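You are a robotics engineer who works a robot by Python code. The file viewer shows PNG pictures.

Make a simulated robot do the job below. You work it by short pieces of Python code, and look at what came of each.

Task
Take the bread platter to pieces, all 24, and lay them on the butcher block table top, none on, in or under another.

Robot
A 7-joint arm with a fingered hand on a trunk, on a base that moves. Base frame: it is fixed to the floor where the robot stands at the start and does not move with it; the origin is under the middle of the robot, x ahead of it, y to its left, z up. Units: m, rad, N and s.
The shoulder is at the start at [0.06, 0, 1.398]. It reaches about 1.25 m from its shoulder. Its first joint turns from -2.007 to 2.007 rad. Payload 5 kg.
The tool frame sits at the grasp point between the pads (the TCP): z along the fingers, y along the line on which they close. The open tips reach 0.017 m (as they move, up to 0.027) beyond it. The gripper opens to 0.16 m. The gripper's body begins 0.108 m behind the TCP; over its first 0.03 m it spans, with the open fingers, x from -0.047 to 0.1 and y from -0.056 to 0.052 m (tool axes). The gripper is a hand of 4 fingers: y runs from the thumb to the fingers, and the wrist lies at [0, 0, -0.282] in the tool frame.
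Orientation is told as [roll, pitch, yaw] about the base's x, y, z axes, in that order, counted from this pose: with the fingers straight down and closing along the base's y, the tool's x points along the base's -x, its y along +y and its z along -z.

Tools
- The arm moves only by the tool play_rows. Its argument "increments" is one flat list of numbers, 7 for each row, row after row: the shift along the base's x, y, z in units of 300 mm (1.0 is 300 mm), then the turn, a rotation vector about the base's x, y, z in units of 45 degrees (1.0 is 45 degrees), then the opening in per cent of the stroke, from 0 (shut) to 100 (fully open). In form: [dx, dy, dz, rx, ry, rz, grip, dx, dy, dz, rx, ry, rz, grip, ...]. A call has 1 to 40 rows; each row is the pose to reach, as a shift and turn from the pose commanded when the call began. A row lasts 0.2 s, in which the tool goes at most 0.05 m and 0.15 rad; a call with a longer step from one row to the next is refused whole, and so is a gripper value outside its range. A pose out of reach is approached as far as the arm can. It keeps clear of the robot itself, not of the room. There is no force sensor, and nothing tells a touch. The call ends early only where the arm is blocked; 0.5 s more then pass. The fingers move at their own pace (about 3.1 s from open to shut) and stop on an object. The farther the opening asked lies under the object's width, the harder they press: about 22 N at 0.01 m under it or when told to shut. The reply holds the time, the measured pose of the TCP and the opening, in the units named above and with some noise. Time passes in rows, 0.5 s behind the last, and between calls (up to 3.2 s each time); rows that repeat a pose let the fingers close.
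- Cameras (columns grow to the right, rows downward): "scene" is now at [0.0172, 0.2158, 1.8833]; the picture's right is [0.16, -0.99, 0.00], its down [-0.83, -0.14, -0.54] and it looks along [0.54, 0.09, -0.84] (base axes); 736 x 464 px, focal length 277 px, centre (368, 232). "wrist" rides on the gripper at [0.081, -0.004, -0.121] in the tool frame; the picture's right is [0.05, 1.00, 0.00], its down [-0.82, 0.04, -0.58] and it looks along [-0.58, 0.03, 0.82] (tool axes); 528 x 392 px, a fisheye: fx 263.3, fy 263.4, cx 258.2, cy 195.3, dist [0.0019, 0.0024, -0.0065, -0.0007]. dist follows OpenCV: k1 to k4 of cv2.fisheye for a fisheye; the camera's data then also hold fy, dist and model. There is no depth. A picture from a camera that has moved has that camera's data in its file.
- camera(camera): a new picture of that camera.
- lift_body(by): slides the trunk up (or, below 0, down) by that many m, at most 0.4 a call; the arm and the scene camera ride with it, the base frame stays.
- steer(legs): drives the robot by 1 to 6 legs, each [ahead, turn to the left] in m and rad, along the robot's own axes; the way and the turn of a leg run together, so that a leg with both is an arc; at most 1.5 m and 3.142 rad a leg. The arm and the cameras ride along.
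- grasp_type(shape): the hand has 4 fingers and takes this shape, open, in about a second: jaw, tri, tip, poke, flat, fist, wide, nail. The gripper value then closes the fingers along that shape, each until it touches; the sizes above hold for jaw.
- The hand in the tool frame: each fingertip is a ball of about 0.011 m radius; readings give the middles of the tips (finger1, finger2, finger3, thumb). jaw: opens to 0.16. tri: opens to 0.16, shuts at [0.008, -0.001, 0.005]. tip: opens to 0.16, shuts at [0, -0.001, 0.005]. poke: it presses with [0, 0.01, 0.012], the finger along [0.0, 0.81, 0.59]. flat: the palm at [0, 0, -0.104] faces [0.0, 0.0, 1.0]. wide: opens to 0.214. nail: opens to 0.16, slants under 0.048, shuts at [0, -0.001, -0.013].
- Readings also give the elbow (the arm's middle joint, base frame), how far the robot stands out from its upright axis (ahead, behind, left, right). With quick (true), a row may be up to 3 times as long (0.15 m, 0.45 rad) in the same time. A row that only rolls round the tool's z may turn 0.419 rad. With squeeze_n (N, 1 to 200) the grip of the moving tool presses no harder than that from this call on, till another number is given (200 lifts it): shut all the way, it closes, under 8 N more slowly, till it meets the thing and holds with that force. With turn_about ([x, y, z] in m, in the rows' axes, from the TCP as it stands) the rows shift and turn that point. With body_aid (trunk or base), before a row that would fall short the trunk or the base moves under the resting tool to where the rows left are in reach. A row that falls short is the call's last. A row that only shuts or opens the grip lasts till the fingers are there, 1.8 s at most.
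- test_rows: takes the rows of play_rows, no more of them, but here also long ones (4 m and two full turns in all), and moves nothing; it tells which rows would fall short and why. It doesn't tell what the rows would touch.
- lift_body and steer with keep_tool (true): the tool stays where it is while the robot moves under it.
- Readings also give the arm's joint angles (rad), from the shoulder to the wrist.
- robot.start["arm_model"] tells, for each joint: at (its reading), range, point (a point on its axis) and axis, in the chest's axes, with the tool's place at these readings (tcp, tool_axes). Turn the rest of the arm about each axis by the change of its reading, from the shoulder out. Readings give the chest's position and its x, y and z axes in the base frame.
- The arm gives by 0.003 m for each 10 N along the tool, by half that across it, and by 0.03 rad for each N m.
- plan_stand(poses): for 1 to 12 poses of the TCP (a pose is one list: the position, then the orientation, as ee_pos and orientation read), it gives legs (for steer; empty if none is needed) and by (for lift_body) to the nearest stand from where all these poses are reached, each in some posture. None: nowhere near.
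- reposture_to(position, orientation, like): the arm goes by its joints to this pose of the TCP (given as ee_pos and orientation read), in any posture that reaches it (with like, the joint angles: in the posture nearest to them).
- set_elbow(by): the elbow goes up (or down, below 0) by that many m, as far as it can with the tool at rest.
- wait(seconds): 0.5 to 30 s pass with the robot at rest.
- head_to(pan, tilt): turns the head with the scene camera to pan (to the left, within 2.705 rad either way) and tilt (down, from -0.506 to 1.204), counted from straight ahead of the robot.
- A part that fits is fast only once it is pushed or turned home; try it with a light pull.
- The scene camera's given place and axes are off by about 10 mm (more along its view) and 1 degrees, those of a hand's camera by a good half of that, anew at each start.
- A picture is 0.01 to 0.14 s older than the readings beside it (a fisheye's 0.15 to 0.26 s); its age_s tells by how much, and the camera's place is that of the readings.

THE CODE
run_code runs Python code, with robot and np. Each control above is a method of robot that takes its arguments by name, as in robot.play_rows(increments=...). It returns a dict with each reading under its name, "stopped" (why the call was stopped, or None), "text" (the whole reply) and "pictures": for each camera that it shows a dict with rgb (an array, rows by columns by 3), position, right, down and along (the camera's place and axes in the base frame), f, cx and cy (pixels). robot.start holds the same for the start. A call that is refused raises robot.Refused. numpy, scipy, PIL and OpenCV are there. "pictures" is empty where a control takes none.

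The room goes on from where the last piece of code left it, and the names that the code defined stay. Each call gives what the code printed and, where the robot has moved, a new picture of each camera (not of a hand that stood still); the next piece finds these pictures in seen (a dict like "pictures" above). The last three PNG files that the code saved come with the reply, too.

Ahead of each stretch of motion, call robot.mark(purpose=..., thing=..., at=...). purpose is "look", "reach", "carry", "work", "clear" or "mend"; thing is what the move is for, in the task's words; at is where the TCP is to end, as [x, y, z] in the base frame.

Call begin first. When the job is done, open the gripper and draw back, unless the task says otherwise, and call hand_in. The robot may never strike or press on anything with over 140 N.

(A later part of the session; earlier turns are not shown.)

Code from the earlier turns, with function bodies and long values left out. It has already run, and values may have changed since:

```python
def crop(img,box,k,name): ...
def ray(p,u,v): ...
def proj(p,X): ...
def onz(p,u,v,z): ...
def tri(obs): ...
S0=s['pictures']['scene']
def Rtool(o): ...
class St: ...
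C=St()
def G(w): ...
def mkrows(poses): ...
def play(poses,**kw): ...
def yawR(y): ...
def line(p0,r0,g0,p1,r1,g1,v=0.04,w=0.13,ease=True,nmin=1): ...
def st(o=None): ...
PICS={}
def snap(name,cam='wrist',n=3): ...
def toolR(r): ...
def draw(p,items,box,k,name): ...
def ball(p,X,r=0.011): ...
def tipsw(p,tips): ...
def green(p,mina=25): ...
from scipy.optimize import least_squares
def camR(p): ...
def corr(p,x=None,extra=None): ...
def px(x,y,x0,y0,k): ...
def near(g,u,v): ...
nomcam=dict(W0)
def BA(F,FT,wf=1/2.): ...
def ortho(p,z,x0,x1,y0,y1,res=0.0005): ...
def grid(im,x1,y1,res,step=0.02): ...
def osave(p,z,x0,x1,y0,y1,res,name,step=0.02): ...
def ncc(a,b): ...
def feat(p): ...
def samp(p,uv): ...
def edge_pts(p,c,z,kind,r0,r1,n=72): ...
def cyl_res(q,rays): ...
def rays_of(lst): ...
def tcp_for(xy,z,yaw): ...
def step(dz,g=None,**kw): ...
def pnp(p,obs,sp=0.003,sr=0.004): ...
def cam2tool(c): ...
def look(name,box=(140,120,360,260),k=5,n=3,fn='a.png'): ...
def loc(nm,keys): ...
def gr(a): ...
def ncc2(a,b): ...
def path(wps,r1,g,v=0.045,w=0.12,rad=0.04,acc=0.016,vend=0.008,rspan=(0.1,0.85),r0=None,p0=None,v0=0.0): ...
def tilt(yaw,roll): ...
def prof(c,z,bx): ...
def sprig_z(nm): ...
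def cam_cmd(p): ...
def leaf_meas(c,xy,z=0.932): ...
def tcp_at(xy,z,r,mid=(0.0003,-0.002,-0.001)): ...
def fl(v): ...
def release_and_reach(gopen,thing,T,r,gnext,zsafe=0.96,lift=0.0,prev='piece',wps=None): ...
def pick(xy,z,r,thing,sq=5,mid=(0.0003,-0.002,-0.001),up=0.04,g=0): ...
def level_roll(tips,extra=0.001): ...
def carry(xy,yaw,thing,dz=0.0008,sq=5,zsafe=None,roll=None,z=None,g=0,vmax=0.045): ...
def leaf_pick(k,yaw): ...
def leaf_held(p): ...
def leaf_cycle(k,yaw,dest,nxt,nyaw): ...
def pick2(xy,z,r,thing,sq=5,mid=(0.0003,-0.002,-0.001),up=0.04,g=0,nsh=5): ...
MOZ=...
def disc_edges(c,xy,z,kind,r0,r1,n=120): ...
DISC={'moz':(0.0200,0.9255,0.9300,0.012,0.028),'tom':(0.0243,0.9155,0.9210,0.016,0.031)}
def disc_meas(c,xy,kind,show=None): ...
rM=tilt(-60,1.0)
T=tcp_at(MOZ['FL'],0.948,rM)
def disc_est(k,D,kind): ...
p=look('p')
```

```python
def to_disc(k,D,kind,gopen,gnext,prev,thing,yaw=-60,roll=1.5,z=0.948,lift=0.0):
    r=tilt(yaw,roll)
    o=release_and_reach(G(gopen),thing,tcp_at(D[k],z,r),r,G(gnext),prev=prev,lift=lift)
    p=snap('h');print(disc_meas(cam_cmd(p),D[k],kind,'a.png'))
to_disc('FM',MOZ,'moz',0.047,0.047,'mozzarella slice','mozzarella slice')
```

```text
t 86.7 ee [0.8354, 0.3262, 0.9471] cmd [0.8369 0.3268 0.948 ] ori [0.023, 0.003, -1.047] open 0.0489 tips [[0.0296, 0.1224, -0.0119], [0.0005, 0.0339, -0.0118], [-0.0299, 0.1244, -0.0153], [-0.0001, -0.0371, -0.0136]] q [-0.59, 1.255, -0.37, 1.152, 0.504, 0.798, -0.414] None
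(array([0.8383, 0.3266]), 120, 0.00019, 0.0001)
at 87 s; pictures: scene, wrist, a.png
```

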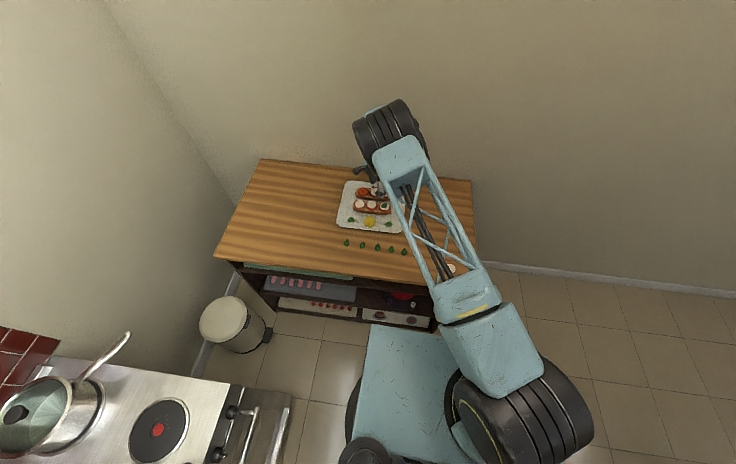

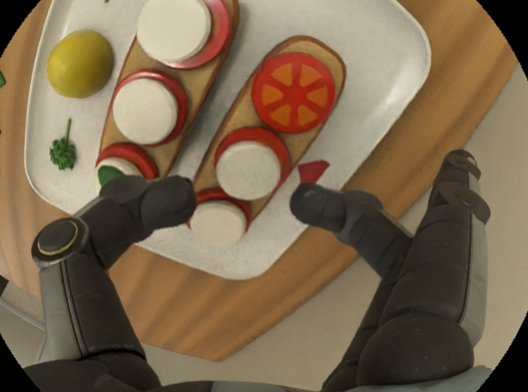

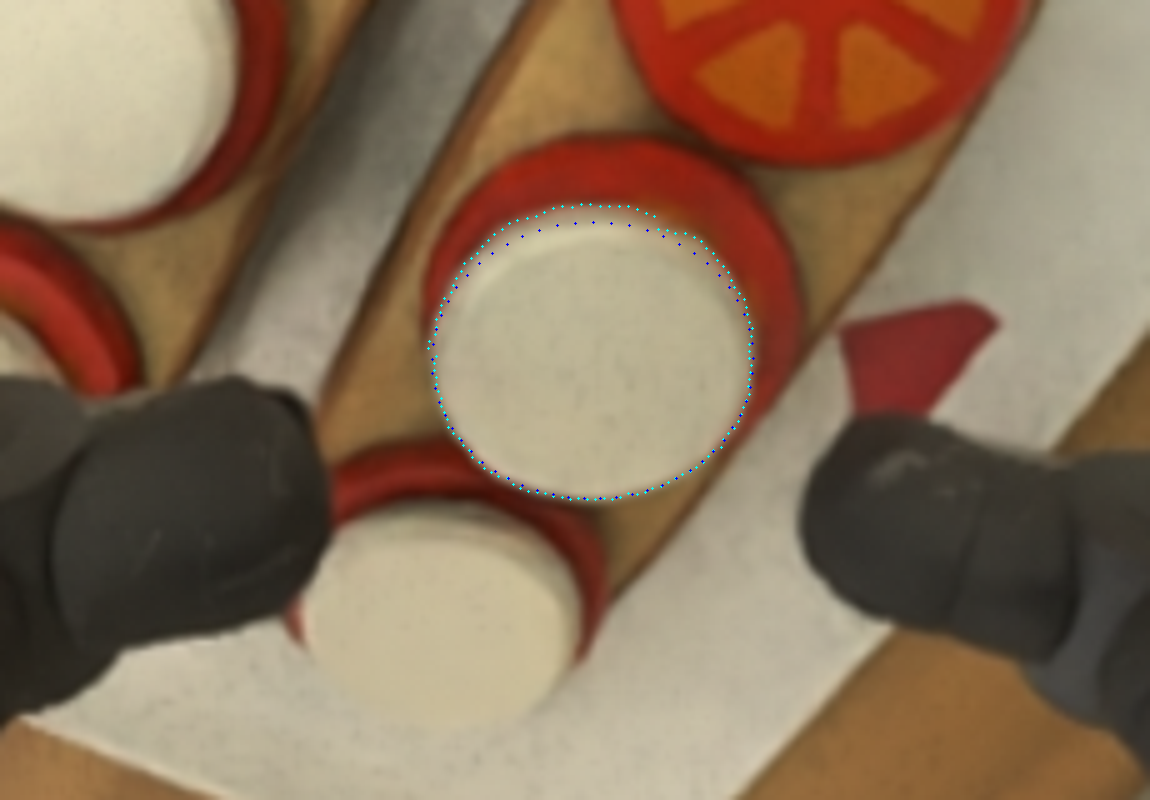

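```python
nc=corr(nomcam)
for nm,(u,v),xx in [('thumb IP',(126,192),0.012),('thumb MCP',(58,240),0.015),('f2 DIP',(358,200),0.011)]:
    o_,d=ray(nc,u,v);print(nm,o_+d*(xx-o_[0])/d[0])
def white_held(p):
    im=p['rgb'][185:205,228:255].astype(float).mean((0,1));return im[2]/im[0]>0.6 and im[0]>70
def moz_cycle(k,dest):
    o=pick(disc_est(k,MOZ,'moz'),0.922,tilt(-60,1.5),'mozzarella slice',mid=(0.0003,-0.0012,-0.001),up=0.044);p=look('g',fn='b.png')
    if not(0.025<o['opening']<0.042 and white_held(p)): print('NOT HELD');return False
    o=carry(dest,-60,'mozzarella slice',roll=5.5,z=0.8853);p=look('p',fn='c.png')
    if not(0.025<o['opening']<0.042 and white_held(p)): print('LOST');return False
    return True
if moz_cycle('FM',(0.605,-0.02)): to_disc('FR',MOZ,'moz',0.047,0.047,'mozzarella slice','mozzarella slice')
```

```text
thumb IP [ 0.012  -0.0591 -0.025 ]
thumb MCP [ 0.015  -0.0756 -0.0641]
f2 DIP [ 0.011   0.056  -0.0224]
(array([0.8383, 0.3266]), 120, 0.00019, 0.0001) (array([0.8371, 0.3259]), 120, 0.00014, -0.00011)
t 89.1 ee [0.8394, 0.3261, 0.9215] cmd [0.839  0.3266 0.922 ] ori [0.027, 0.002, -1.047] open 0.0307 tips [[0.0299, 0.11, -0.0032], [0.0004, 0.0254, -0.0119], [-0.0303, 0.1135, -0.0054], [0.0004, -0.0294, -0.0137]] q [-0.579, 1.297, -0.36, 1.119, 0.504, 0.784, -0.41] None
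t 90.5 ee [0.8381, 0.3252, 0.9658] cmd [0.839  0.3266 0.966 ] ori [0.027, 0.002, -1.047] open 0.0302 tips [[0.0307, 0.1066, -0.0001], [-0.0005, 0.0254, -0.0109], [-0.0297, 0.1007, 0.0029], [0.0004, -0.0294, -0.0137]] q [-0.586, 1.225, -0.363, 1.164, 0.487, 0.808, -0.407] None
roll 5.5
t 93.7 ee [0.6053, -0.0204, 0.887] cmd [ 0.605  -0.02    0.8853] ori [0.092, 0.004, -1.052] open 0.0302 tips [[0.0307, 0.1066, -0.0001], [-0.0005, 0.0254, -0.0109], [-0.0297, 0.1007, 0.0029], [0.0004, -0.0294, -0.0137]] q [0.129, 1.019, 0.07, 2.051, 0.45, -0.003, -1.066] None
t 98.3 ee [0.8427, 0.277, 0.9483] cmd [0.8439 0.2788 0.948 ] ori [0.023, 0.001, -1.049] open 0.0473 tips [[0.0301, 0.1256, -0.015], [0.0002, 0.034, -0.0101], [-0.0294, 0.1252, -0.0153], [0.0, -0.0363, -0.0145]] q [-0.532, 1.23, -0.356, 1.201, 0.496, 0.77, -0.475] None
(array([0.8413, 0.2787]), 75, 0.00016, 2e-05)
at 98 s; pictures: scene, wrist, b.png, c.png, a.png
```

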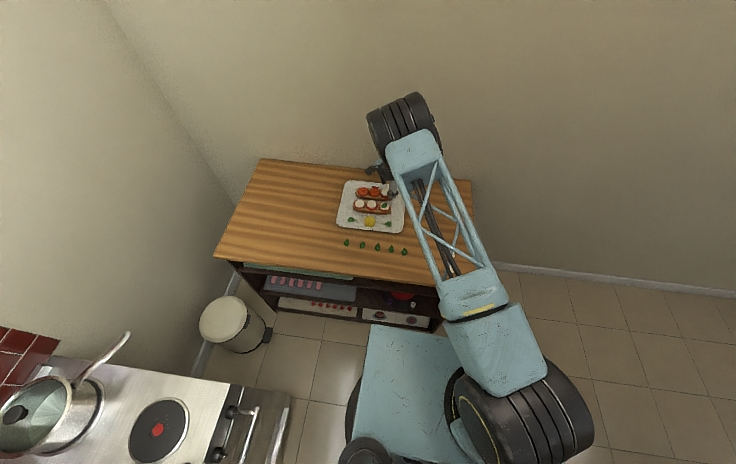

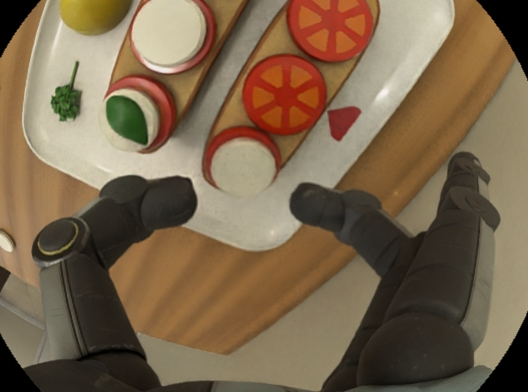

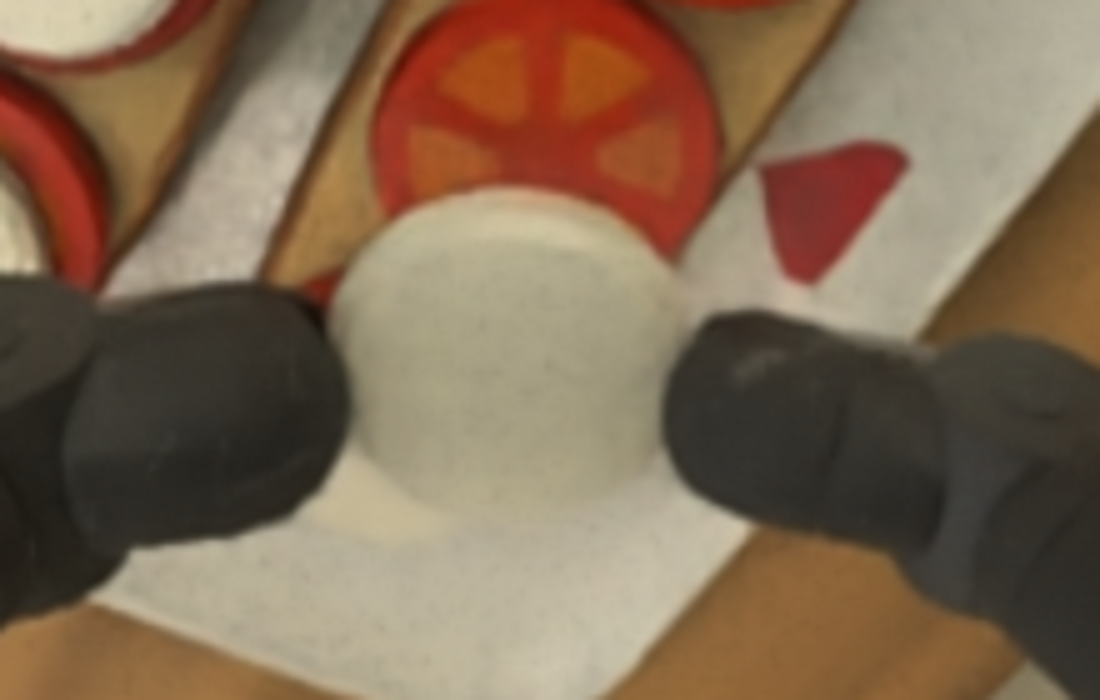

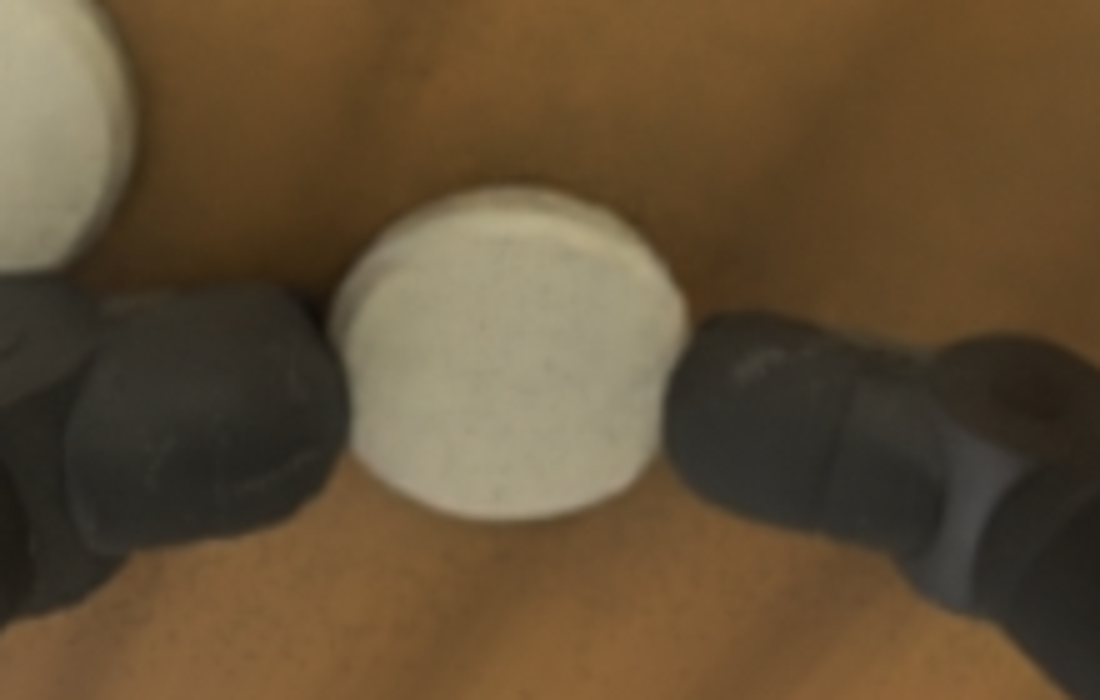

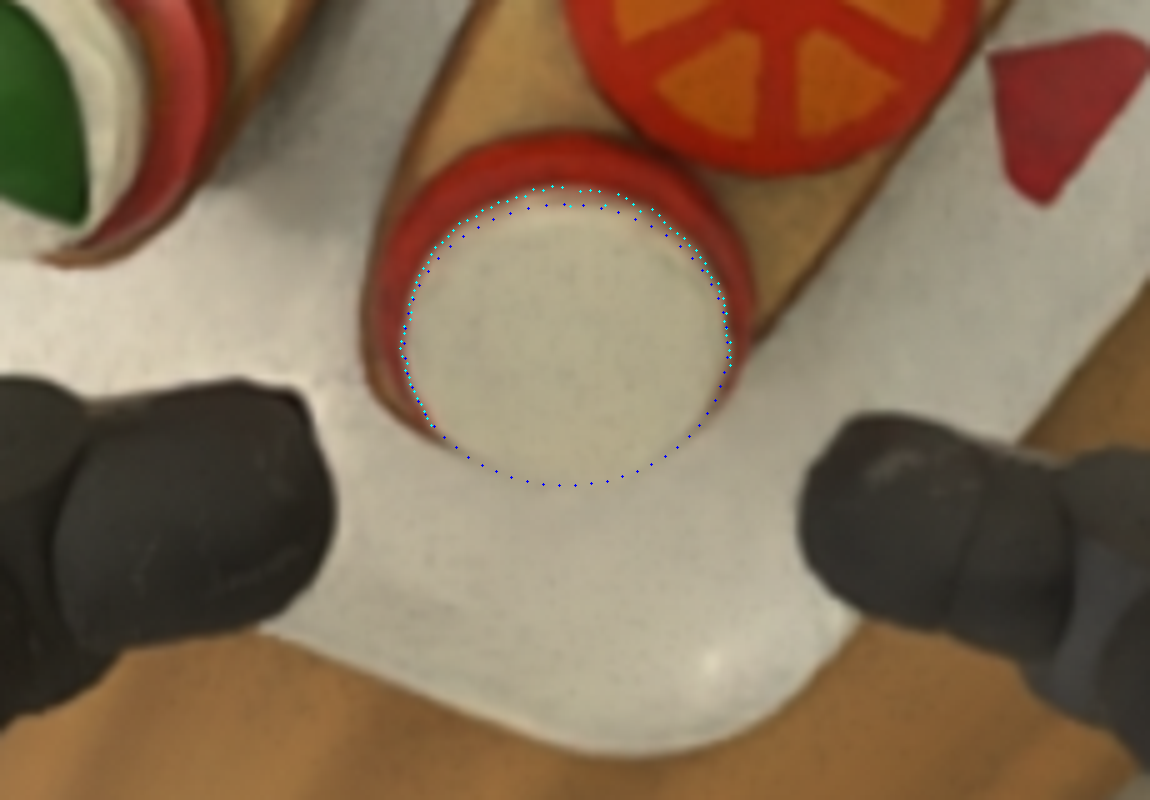

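```python
if moz_cycle('FR',(0.67,-0.02)):
    to_disc('NL',MOZ,'moz',0.047,0.047,'mozzarella slice','mozzarella slice')
```

```text
(array([0.8413, 0.2787]), 75, 0.00016, 2e-05) (array([0.8412, 0.277 ]), 75, 0.00015, -2e-05)
t 100.8 ee [0.8412, 0.2784, 0.9226] cmd [0.8425 0.2784 0.922 ] ori [0.026, 0.0, -1.048] open 0.0299 tips [[0.0297, 0.1121, -0.0038], [-0.0001, 0.024, -0.0115], [-0.0297, 0.1114, -0.0042], [0.0003, -0.0319, -0.0137]] q [-0.534, 1.272, -0.361, 1.182, 0.522, 0.75, -0.485] None
t 102.2 ee [0.842, 0.2772, 0.9661] cmd [0.8425 0.2784 0.966 ] ori [0.028, 0.0, -1.048] open 0.0292 tips [[0.0297, 0.101, 0.0022], [-0.0001, 0.024, -0.0115], [-0.0299, 0.1004, 0.0015], [-0.0007, -0.0311, -0.0128]] q [-0.541, 1.203, -0.367, 1.223, 0.501, 0.775, -0.48] None
roll 5.5
t 105.2 ee [0.67, -0.0204, 0.886] cmd [ 0.67   -0.02    0.8853] ori [0.089, -0.003, -1.048] open 0.0283 tips [[0.029, 0.1008, 0.0015], [-0.0004, 0.0233, -0.0107], [-0.0299, 0.1004, 0.0015], [-0.0002, -0.0295, -0.0147]] q [0.033, 1.049, -0.026, 1.894, 0.513, 0.14, -1.077] None
t 109.9 ee [0.758, 0.3799, 0.9473] cmd [0.7584 0.3808 0.948 ] ori [0.027, 0.0, -1.049] open 0.0488 tips [[0.0299, 0.1241, -0.0135], [-0.0001, 0.0339, -0.0109], [-0.0304, 0.1253, -0.0155], [0.0004, -0.0361, -0.0142]] q [-0.724, 1.178, -0.375, 1.346, 0.557, 0.691, -0.384] None
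(array([0.7565, 0.382 ]), 120, 0.00015, -0.00011)
at 110 s; pictures: scene, wrist, b.png, c.png, a.png
```

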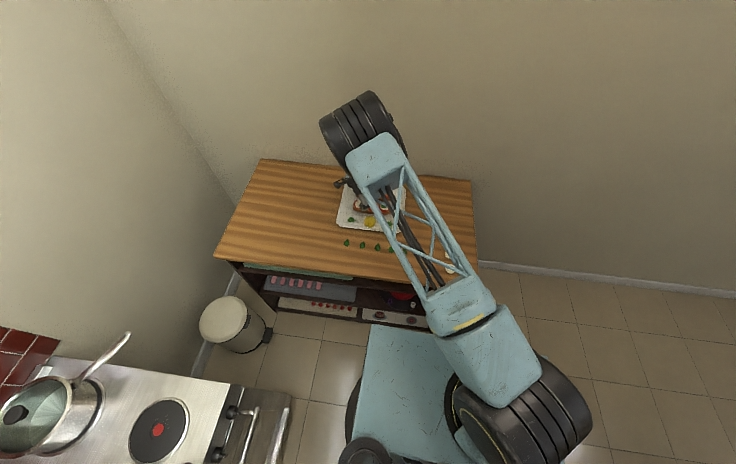

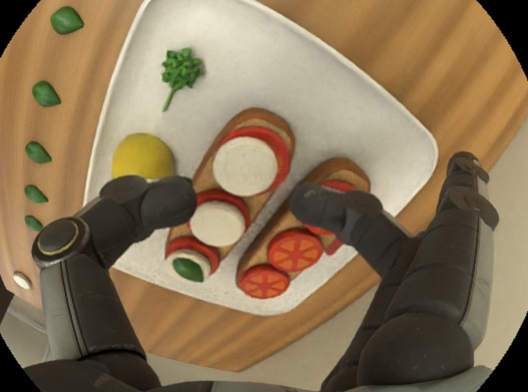

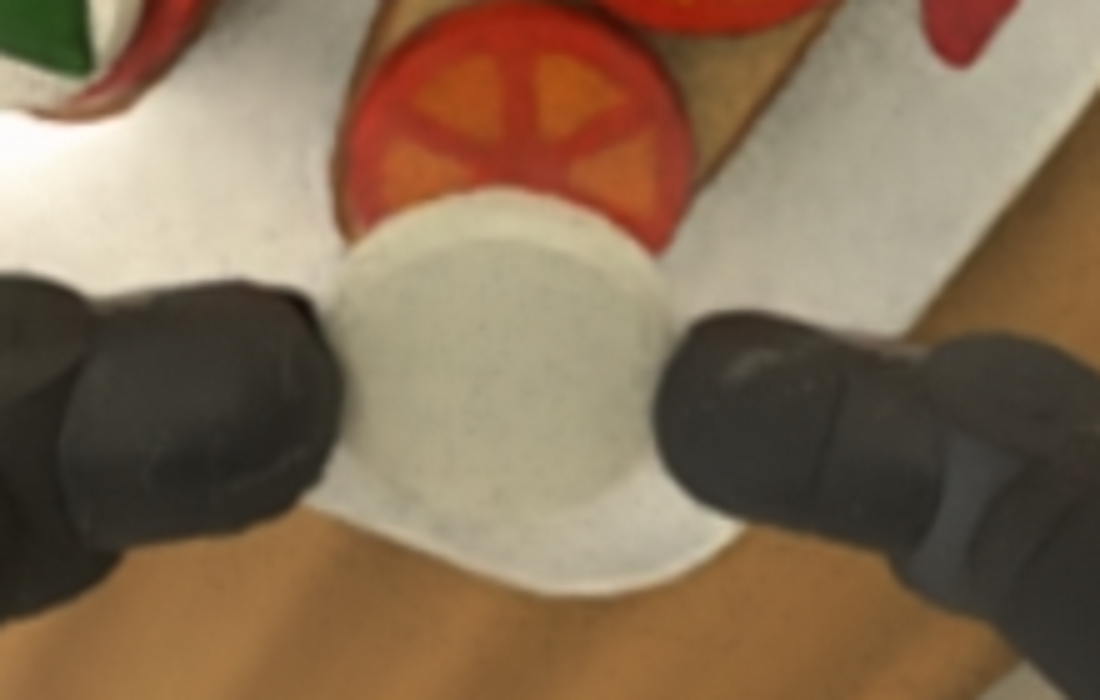

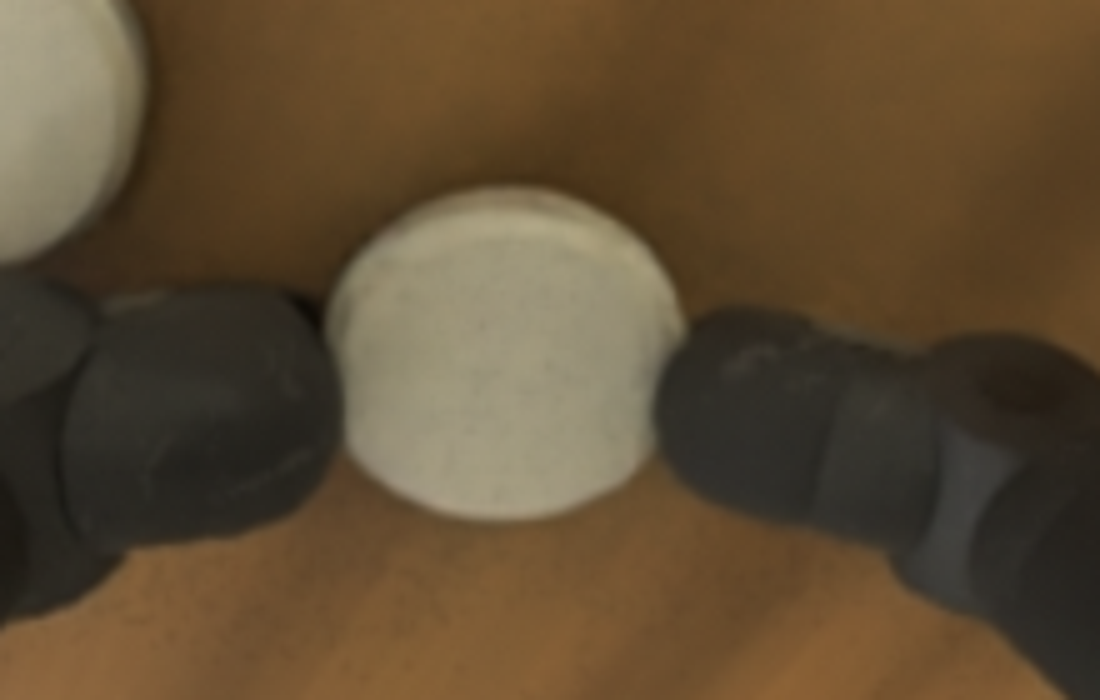

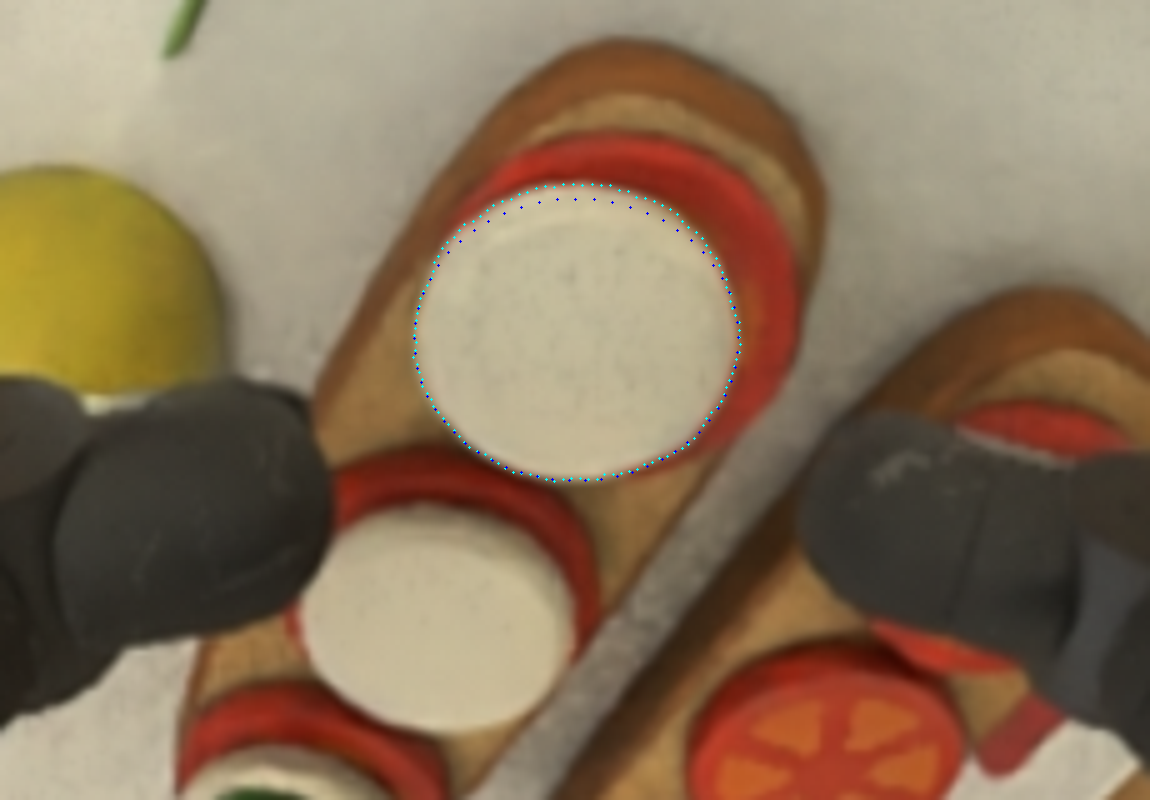

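```python
PICS['hNL']=PICS['h'];PICS['gFR']=PICS['g']
TOM={'FL':np.array([0.8358,0.3832]),'FM':np.array([0.8385,0.329]),'FR':np.array([0.841,0.275]),'NL':np.array([0.7613,0.3788]),'NM':np.array([0.7643,0.3249]),'NR':np.array([0.767,0.271])}
if moz_cycle('NL',(0.735,-0.02)):
    to_disc('FL',TOM,'tom',0.047,0.053,'mozzarella slice','tomato slice',z=0.946)
```

```text
(array([0.7565, 0.382 ]), 120, 0.00015, -0.00011) (array([0.7557, 0.3822]), 120, 0.00036, -0.00036)
t 112.3 ee [0.7573, 0.3817, 0.9224] cmd [0.7574 0.3824 0.922 ] ori [0.029, 0.002, -1.049] open 0.0296 tips [[0.0297, 0.1129, -0.0059], [0.0, 0.0246, -0.0119], [-0.0302, 0.1144, -0.0065], [-0.0004, -0.0298, -0.0134]] q [-0.716, 1.216, -0.36, 1.325, 0.56, 0.67, -0.382] None
t 113.6 ee [0.7558, 0.3822, 0.9664] cmd [0.7574 0.3824 0.966 ] ori [0.029, 0.002, -1.049] open 0.0297 tips [[0.0301, 0.1005, 0.0024], [0.0, 0.0246, -0.0119], [-0.0301, 0.1031, 0.0008], [-0.0004, -0.0298, -0.0134]] q [-0.737, 1.145, -0.387, 1.367, 0.559, 0.705, -0.386] None
roll 5.5
t 116.9 ee [0.7346, -0.0212, 0.8861] cmd [ 0.735  -0.02    0.8853] ori [0.092, -0.002, -1.049] open 0.0296 tips [[0.0301, 0.1005, 0.0024], [0.0, 0.0246, -0.0119], [-0.0301, 0.1031, 0.0008], [-0.0004, -0.0298, -0.0134]] q [-0.042, 1.1, -0.12, 1.719, 0.569, 0.288, -1.077] None
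t 121.6 ee [0.8382, 0.385, 0.9466] cmd [0.8377 0.384  0.946 ] ori [0.024, -0.002, -1.049] open 0.0517 tips [[0.0301, 0.1236, -0.0155], [-0.0001, 0.0368, -0.008], [-0.0309, 0.1248, -0.0145], [-0.0001, -0.0391, -0.0116]] q [-0.649, 1.306, -0.401, 1.038, 0.517, 0.86, -0.328] None
(array([0.8336, 0.3827]), 109, 0.00017, -5e-05)
at 122 s; pictures: scene, wrist, b.png, c.png, a.png
```

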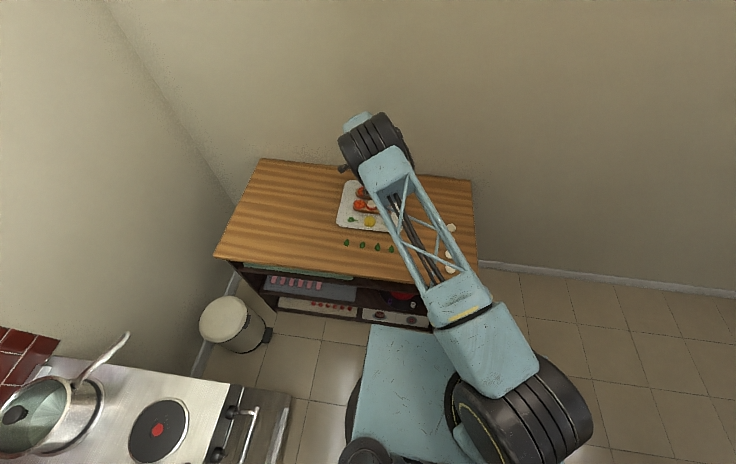

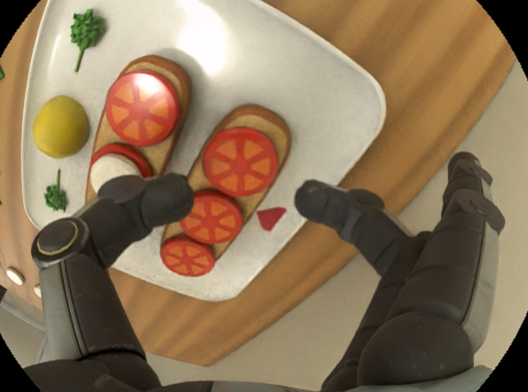

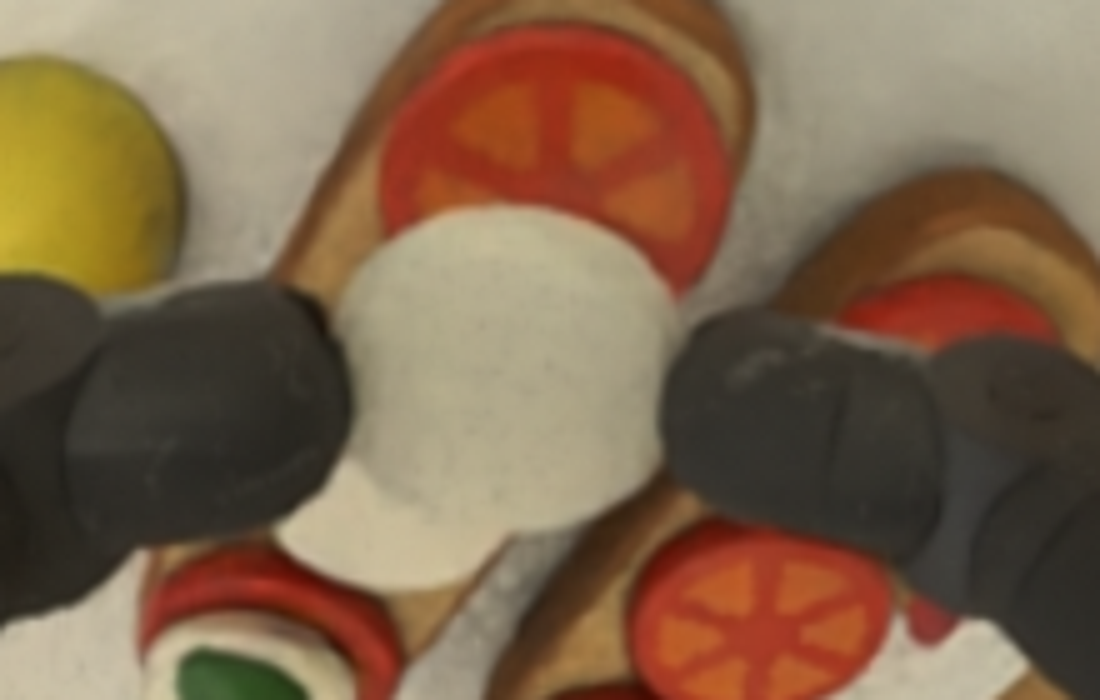

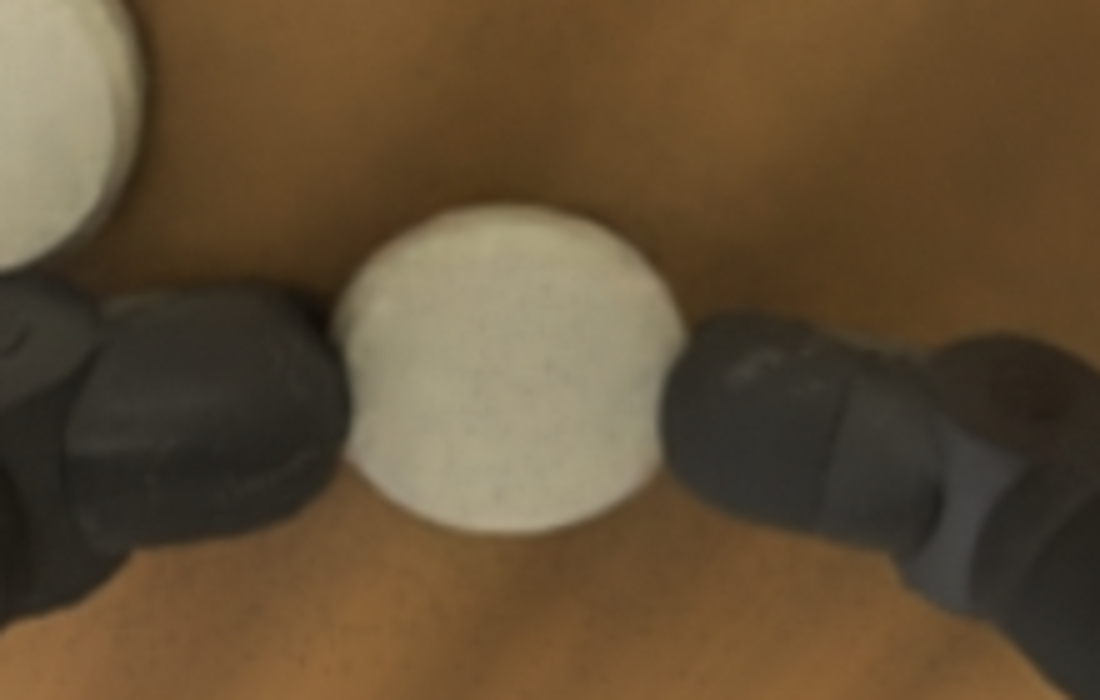

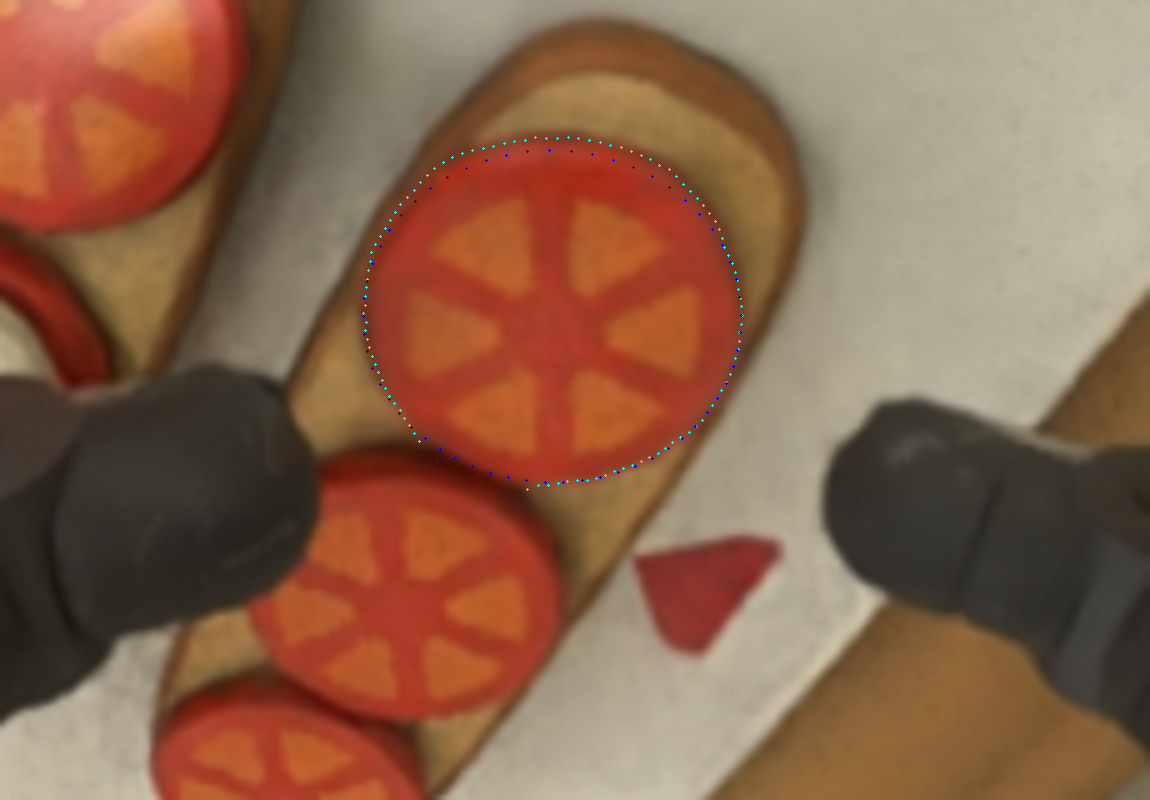

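```python
def pat(c,xy,z):
    im=ortho(c,z,xy[0]-0.022,xy[0]+0.022,xy[1]-0.022,xy[1]+0.022,0.0004).astype(float)+1
    a=im[...,1]/im[...,0];yy,xx=np.mgrid[:a.shape[0],:a.shape[1]];m=np.hypot(yy-55,xx-55)<45
    return (a-a[m].mean())[m]
cs=[cam_cmd(PICS[k]) for k in ('h','hNL','gFR','g')]
for zz in np.arange(0.914,0.930,0.002):
    P=[pat(c,TOM['FM'],zz) for c in cs]
    print(round(zz,3),[round(float(np.corrcoef(P[i],P[j])[0,1]),2) for i,j in ((0,1),(0,2),(0,3),(1,2),(2,3))])
print(disc_est('FL',TOM,'tom'))
```

```text
0.914 [-0.02, 0.2, -0.36, -0.06, 0.07]
0.916 [0.13, 0.48, -0.34, 0.09, -0.02]
0.918 [0.33, 0.74, -0.28, 0.4, -0.13]
0.92 [0.58, 0.79, -0.2, 0.7, -0.19]
0.922 [0.79, 0.59, -0.12, 0.71, -0.14]
0.924 [0.84, 0.26, -0.09, 0.43, 0.06]
0.926 [0.7, -0.01, -0.08, 0.08, 0.39]
0.928 [0.46, -0.13, -0.08, -0.11, 0.72]
0.93 [0.45, -0.14, -0.08, -0.15, 0.82]
(array([0.8336, 0.3827]), 109, 0.00017, -5e-05) (array([0.8342, 0.3819]), 109, 0.00019, 3e-05)
[0.8339 0.3824]
at 122 s; pictures: none, as the robot has not moved
```

```python
o=pick(np.array([0.8342,0.3826]),0.9138,tilt(-60,2.0),'tomato slice',mid=(0.0003,-0.0015,-0.001),up=0.05);p=look('g')
```

```text
t 123.8 ee [0.836, 0.3819, 0.9136] cmd [0.8357 0.3831 0.9138] ori [0.033, -0.005, -1.045] open 0.0389 tips [[0.0299, 0.1127, -0.0059], [-0.0001, 0.0301, -0.0104], [-0.029, 0.1128, -0.0058], [0.0002, -0.0343, -0.0139]] q [-0.642, 1.344, -0.386, 1.03, 0.518, 0.819, -0.33] None
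t 125.2 ee [0.836, 0.3832, 0.9635] cmd [0.8357 0.3831 0.9638] ori [0.035, -0.003, -1.05] open 0.0381 tips [[0.0301, 0.1002, 0.002], [-0.0001, 0.0301, -0.0104], [-0.0304, 0.0999, 0.0024], [0.0003, -0.0348, -0.0144]] q [-0.658, 1.271, -0.405, 1.08, 0.52, 0.846, -0.339] None
at 125 s; pictures: scene, wrist, a.png
```

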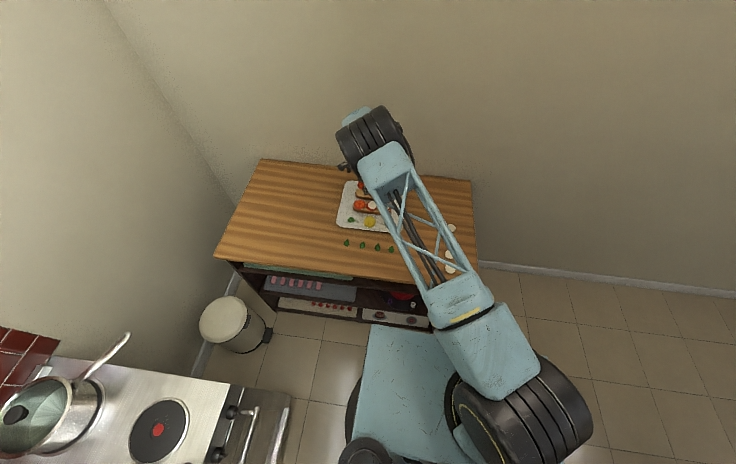

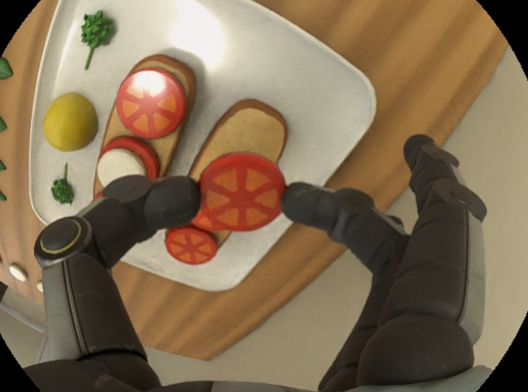

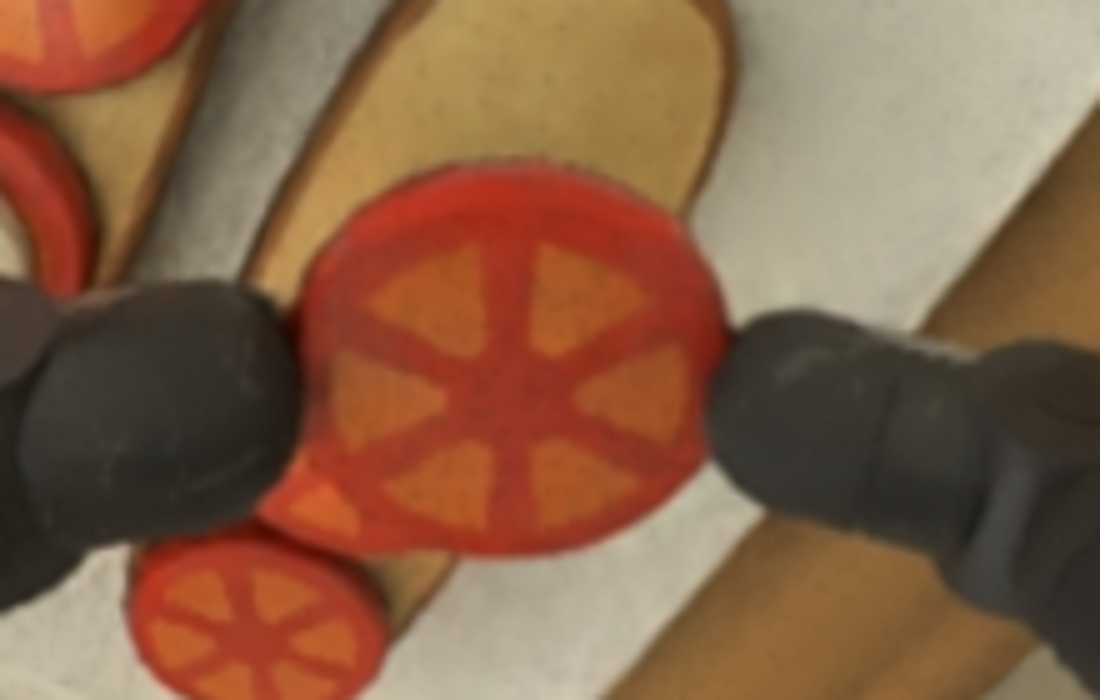

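```python
def red_held(p):
    im=p['rgb'][185:205,228:255].astype(float).mean((0,1));return im[1]/im[0]<0.5
o=carry((0.54,0.06),-60,'tomato slice',roll=5.5,z=0.8858);p=look('p',fn='c.png')
if red_held(p) and o['opening']>0.033:
    to_disc('FM',TOM,'tom',0.051,0.051,'tomato slice','tomato slice',z=0.946,roll=2.0)
```

```text
roll 5.5
t 128.5 ee [0.5403, 0.0617, 0.8869] cmd [0.54   0.06   0.8858] ori [0.093, 0.002, -1.043] open 0.038 tips [[0.0301, 0.1002, 0.002], [-0.0003, 0.0293, -0.0103], [-0.0304, 0.0999, 0.0024], [0.0003, -0.0348, -0.0144]] q [0.049, 1.014, 0.157, 2.197, 0.546, -0.169, -1.042] None
t 133.4 ee [0.8396, 0.3294, 0.9462] cmd [0.8404 0.3298 0.946 ] ori [0.034, -0.002, -1.049] open 0.051 tips [[0.0298, 0.1249, -0.0151], [-0.0001, 0.0359, -0.0092], [-0.0294, 0.1233, -0.015], [0.0009, -0.0379, -0.0122]] q [-0.606, 1.262, -0.398, 1.145, 0.545, 0.798, -0.431] None
(array([0.839 , 0.3309]), 112, 0.00014, 2e-05)
at 133 s; pictures: scene, wrist, c.png, a.png
```

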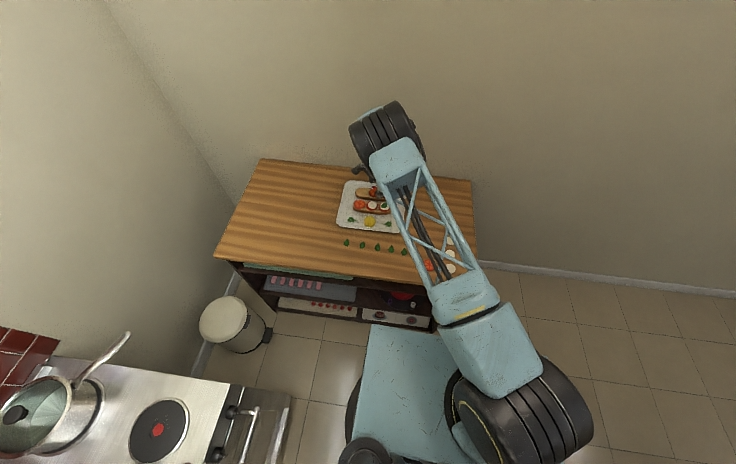

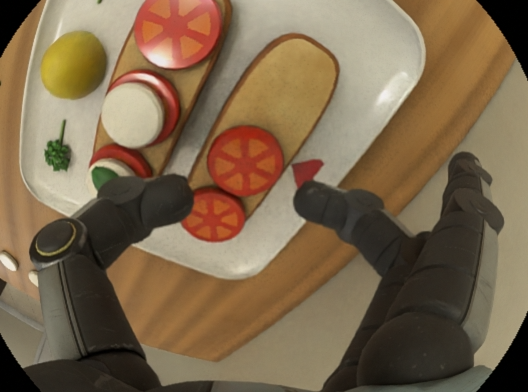

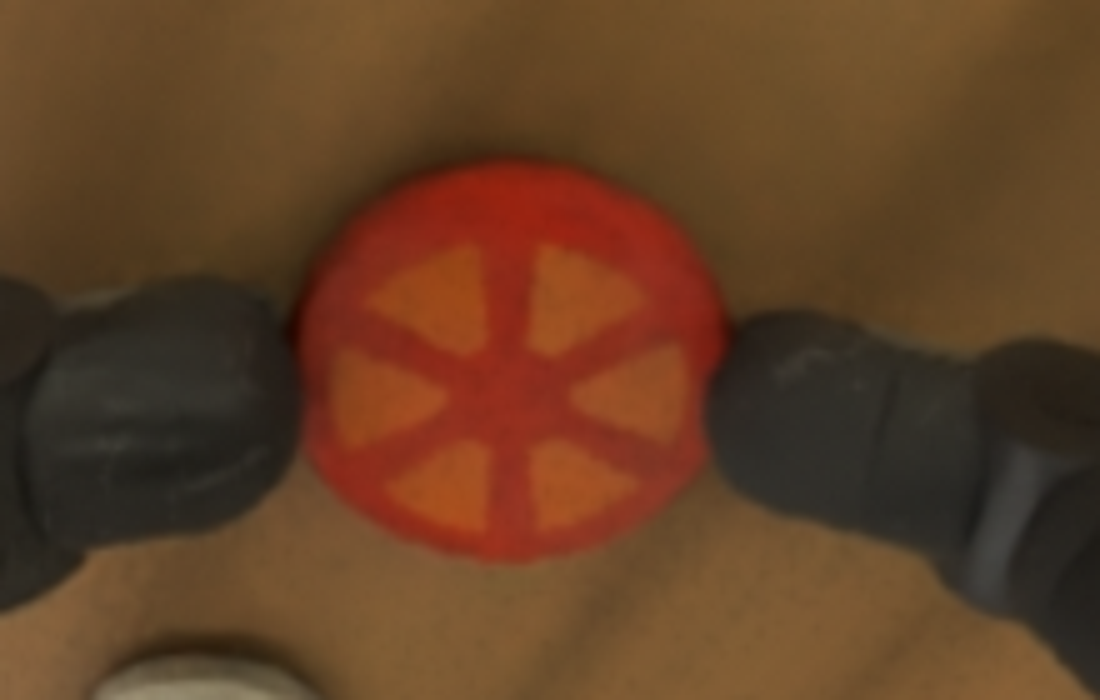

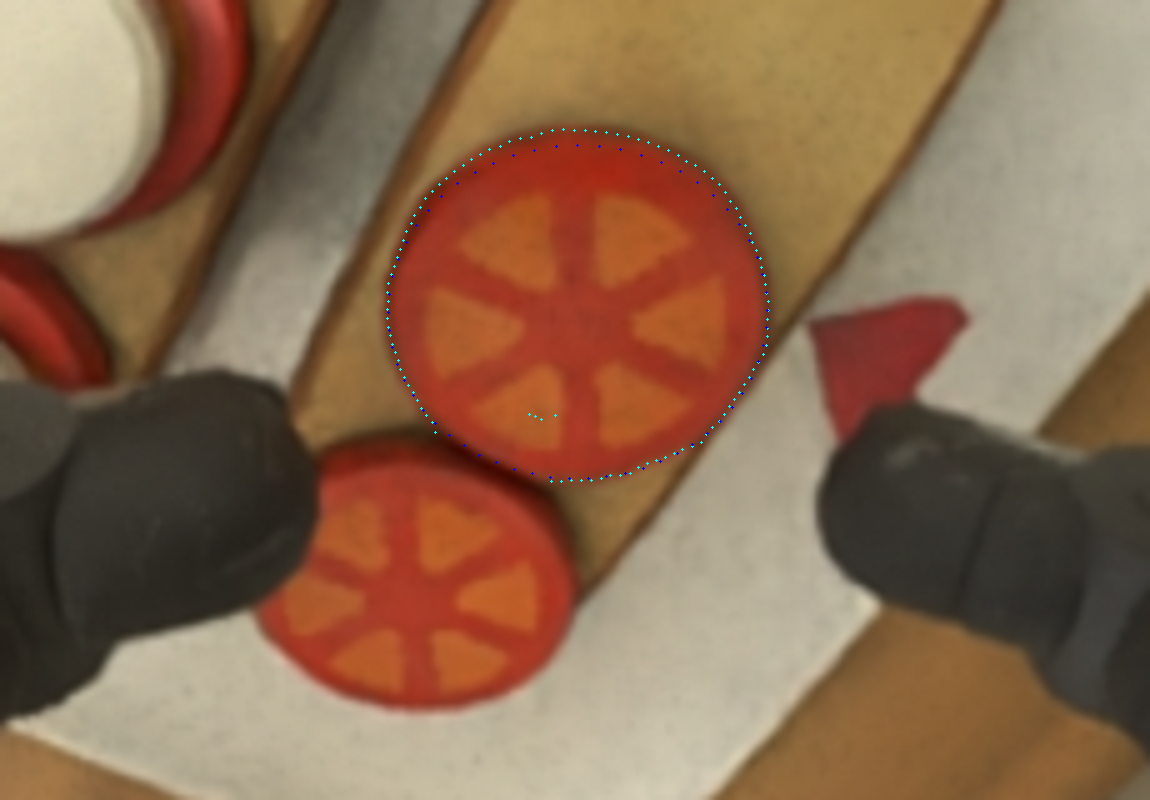

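```python
def tom_cycle(k,dest,yaw=-60,pyaw=-60):
    o=pick(disc_est(k,TOM,'tom'),0.9136,tilt(yaw,2.0),'tomato slice',mid=(0.0003,-0.0015,-0.001),up=0.05);p=look('g',fn='b.png')
    if not(0.033<o['opening']<0.05 and red_held(p)): print('NOT HELD');return False
    o=carry(dest,pyaw,'tomato slice',roll=5.5,z=0.8858);p=look('p',fn='c.png')
    if not(0.033<o['opening']<0.05 and red_held(p)): print('LOST');return False
    return True
if tom_cycle('FM',(0.61,0.06)):
    to_disc('FR',TOM,'tom',0.051,0.051,'tomato slice','tomato slice',z=0.946,roll=2.0)
```

```text
(array([0.839 , 0.3309]), 112, 0.00014, 2e-05) (array([0.8387, 0.3291]), 112, 0.00021, 0.00017)
t 135.4 ee [0.8398, 0.3298, 0.9138] cmd [0.8403 0.3307 0.9136] ori [0.036, 0.0, -1.046] open 0.0395 tips [[0.0299, 0.1191, -0.0095], [0.0003, 0.0309, -0.0111], [-0.0305, 0.1197, -0.0112], [0.0002, -0.0333, -0.0126]] q [-0.595, 1.311, -0.384, 1.114, 0.545, 0.773, -0.426] None
t 136.8 ee [0.839, 0.3301, 0.9645] cmd [0.8403 0.3307 0.9636] ori [0.04, 0.001, -1.046] open 0.039 tips [[0.0292, 0.1008, 0.0014], [0.0003, 0.0309, -0.0111], [-0.0301, 0.1007, 0.001], [0.0002, -0.0333, -0.0126]] q [-0.606, 1.23, -0.389, 1.166, 0.524, 0.801, -0.422] None
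roll 5.5
t 139.9 ee [0.6102, 0.0593, 0.886] cmd [0.61   0.06   0.8858] ori [0.095, -0.001, -1.044] open 0.039 tips [[0.0295, 0.0997, 0.0024], [0.0003, 0.0309, -0.0111], [-0.03, 0.1018, 0.0022], [0.0002, -0.0333, -0.0126]] q [-0.04, 1.019, 0.051, 2.039, 0.574, -0.002, -1.037] None
t 144.2 ee [0.8422, 0.2762, 0.9461] cmd [0.8429 0.2758 0.946 ] ori [0.033, 0.0, -1.047] open 0.0509 tips [[0.0297, 0.1247, -0.0152], [0.0004, 0.0356, -0.0094], [-0.0299, 0.124, -0.0152], [0.0007, -0.0372, -0.0106]] q [-0.545, 1.232, -0.377, 1.215, 0.536, 0.757, -0.504] None
(array([0.8424, 0.2773]), 120, 0.00016, 9e-05)
at 144 s; pictures: scene, wrist, b.png, c.png, a.png
```

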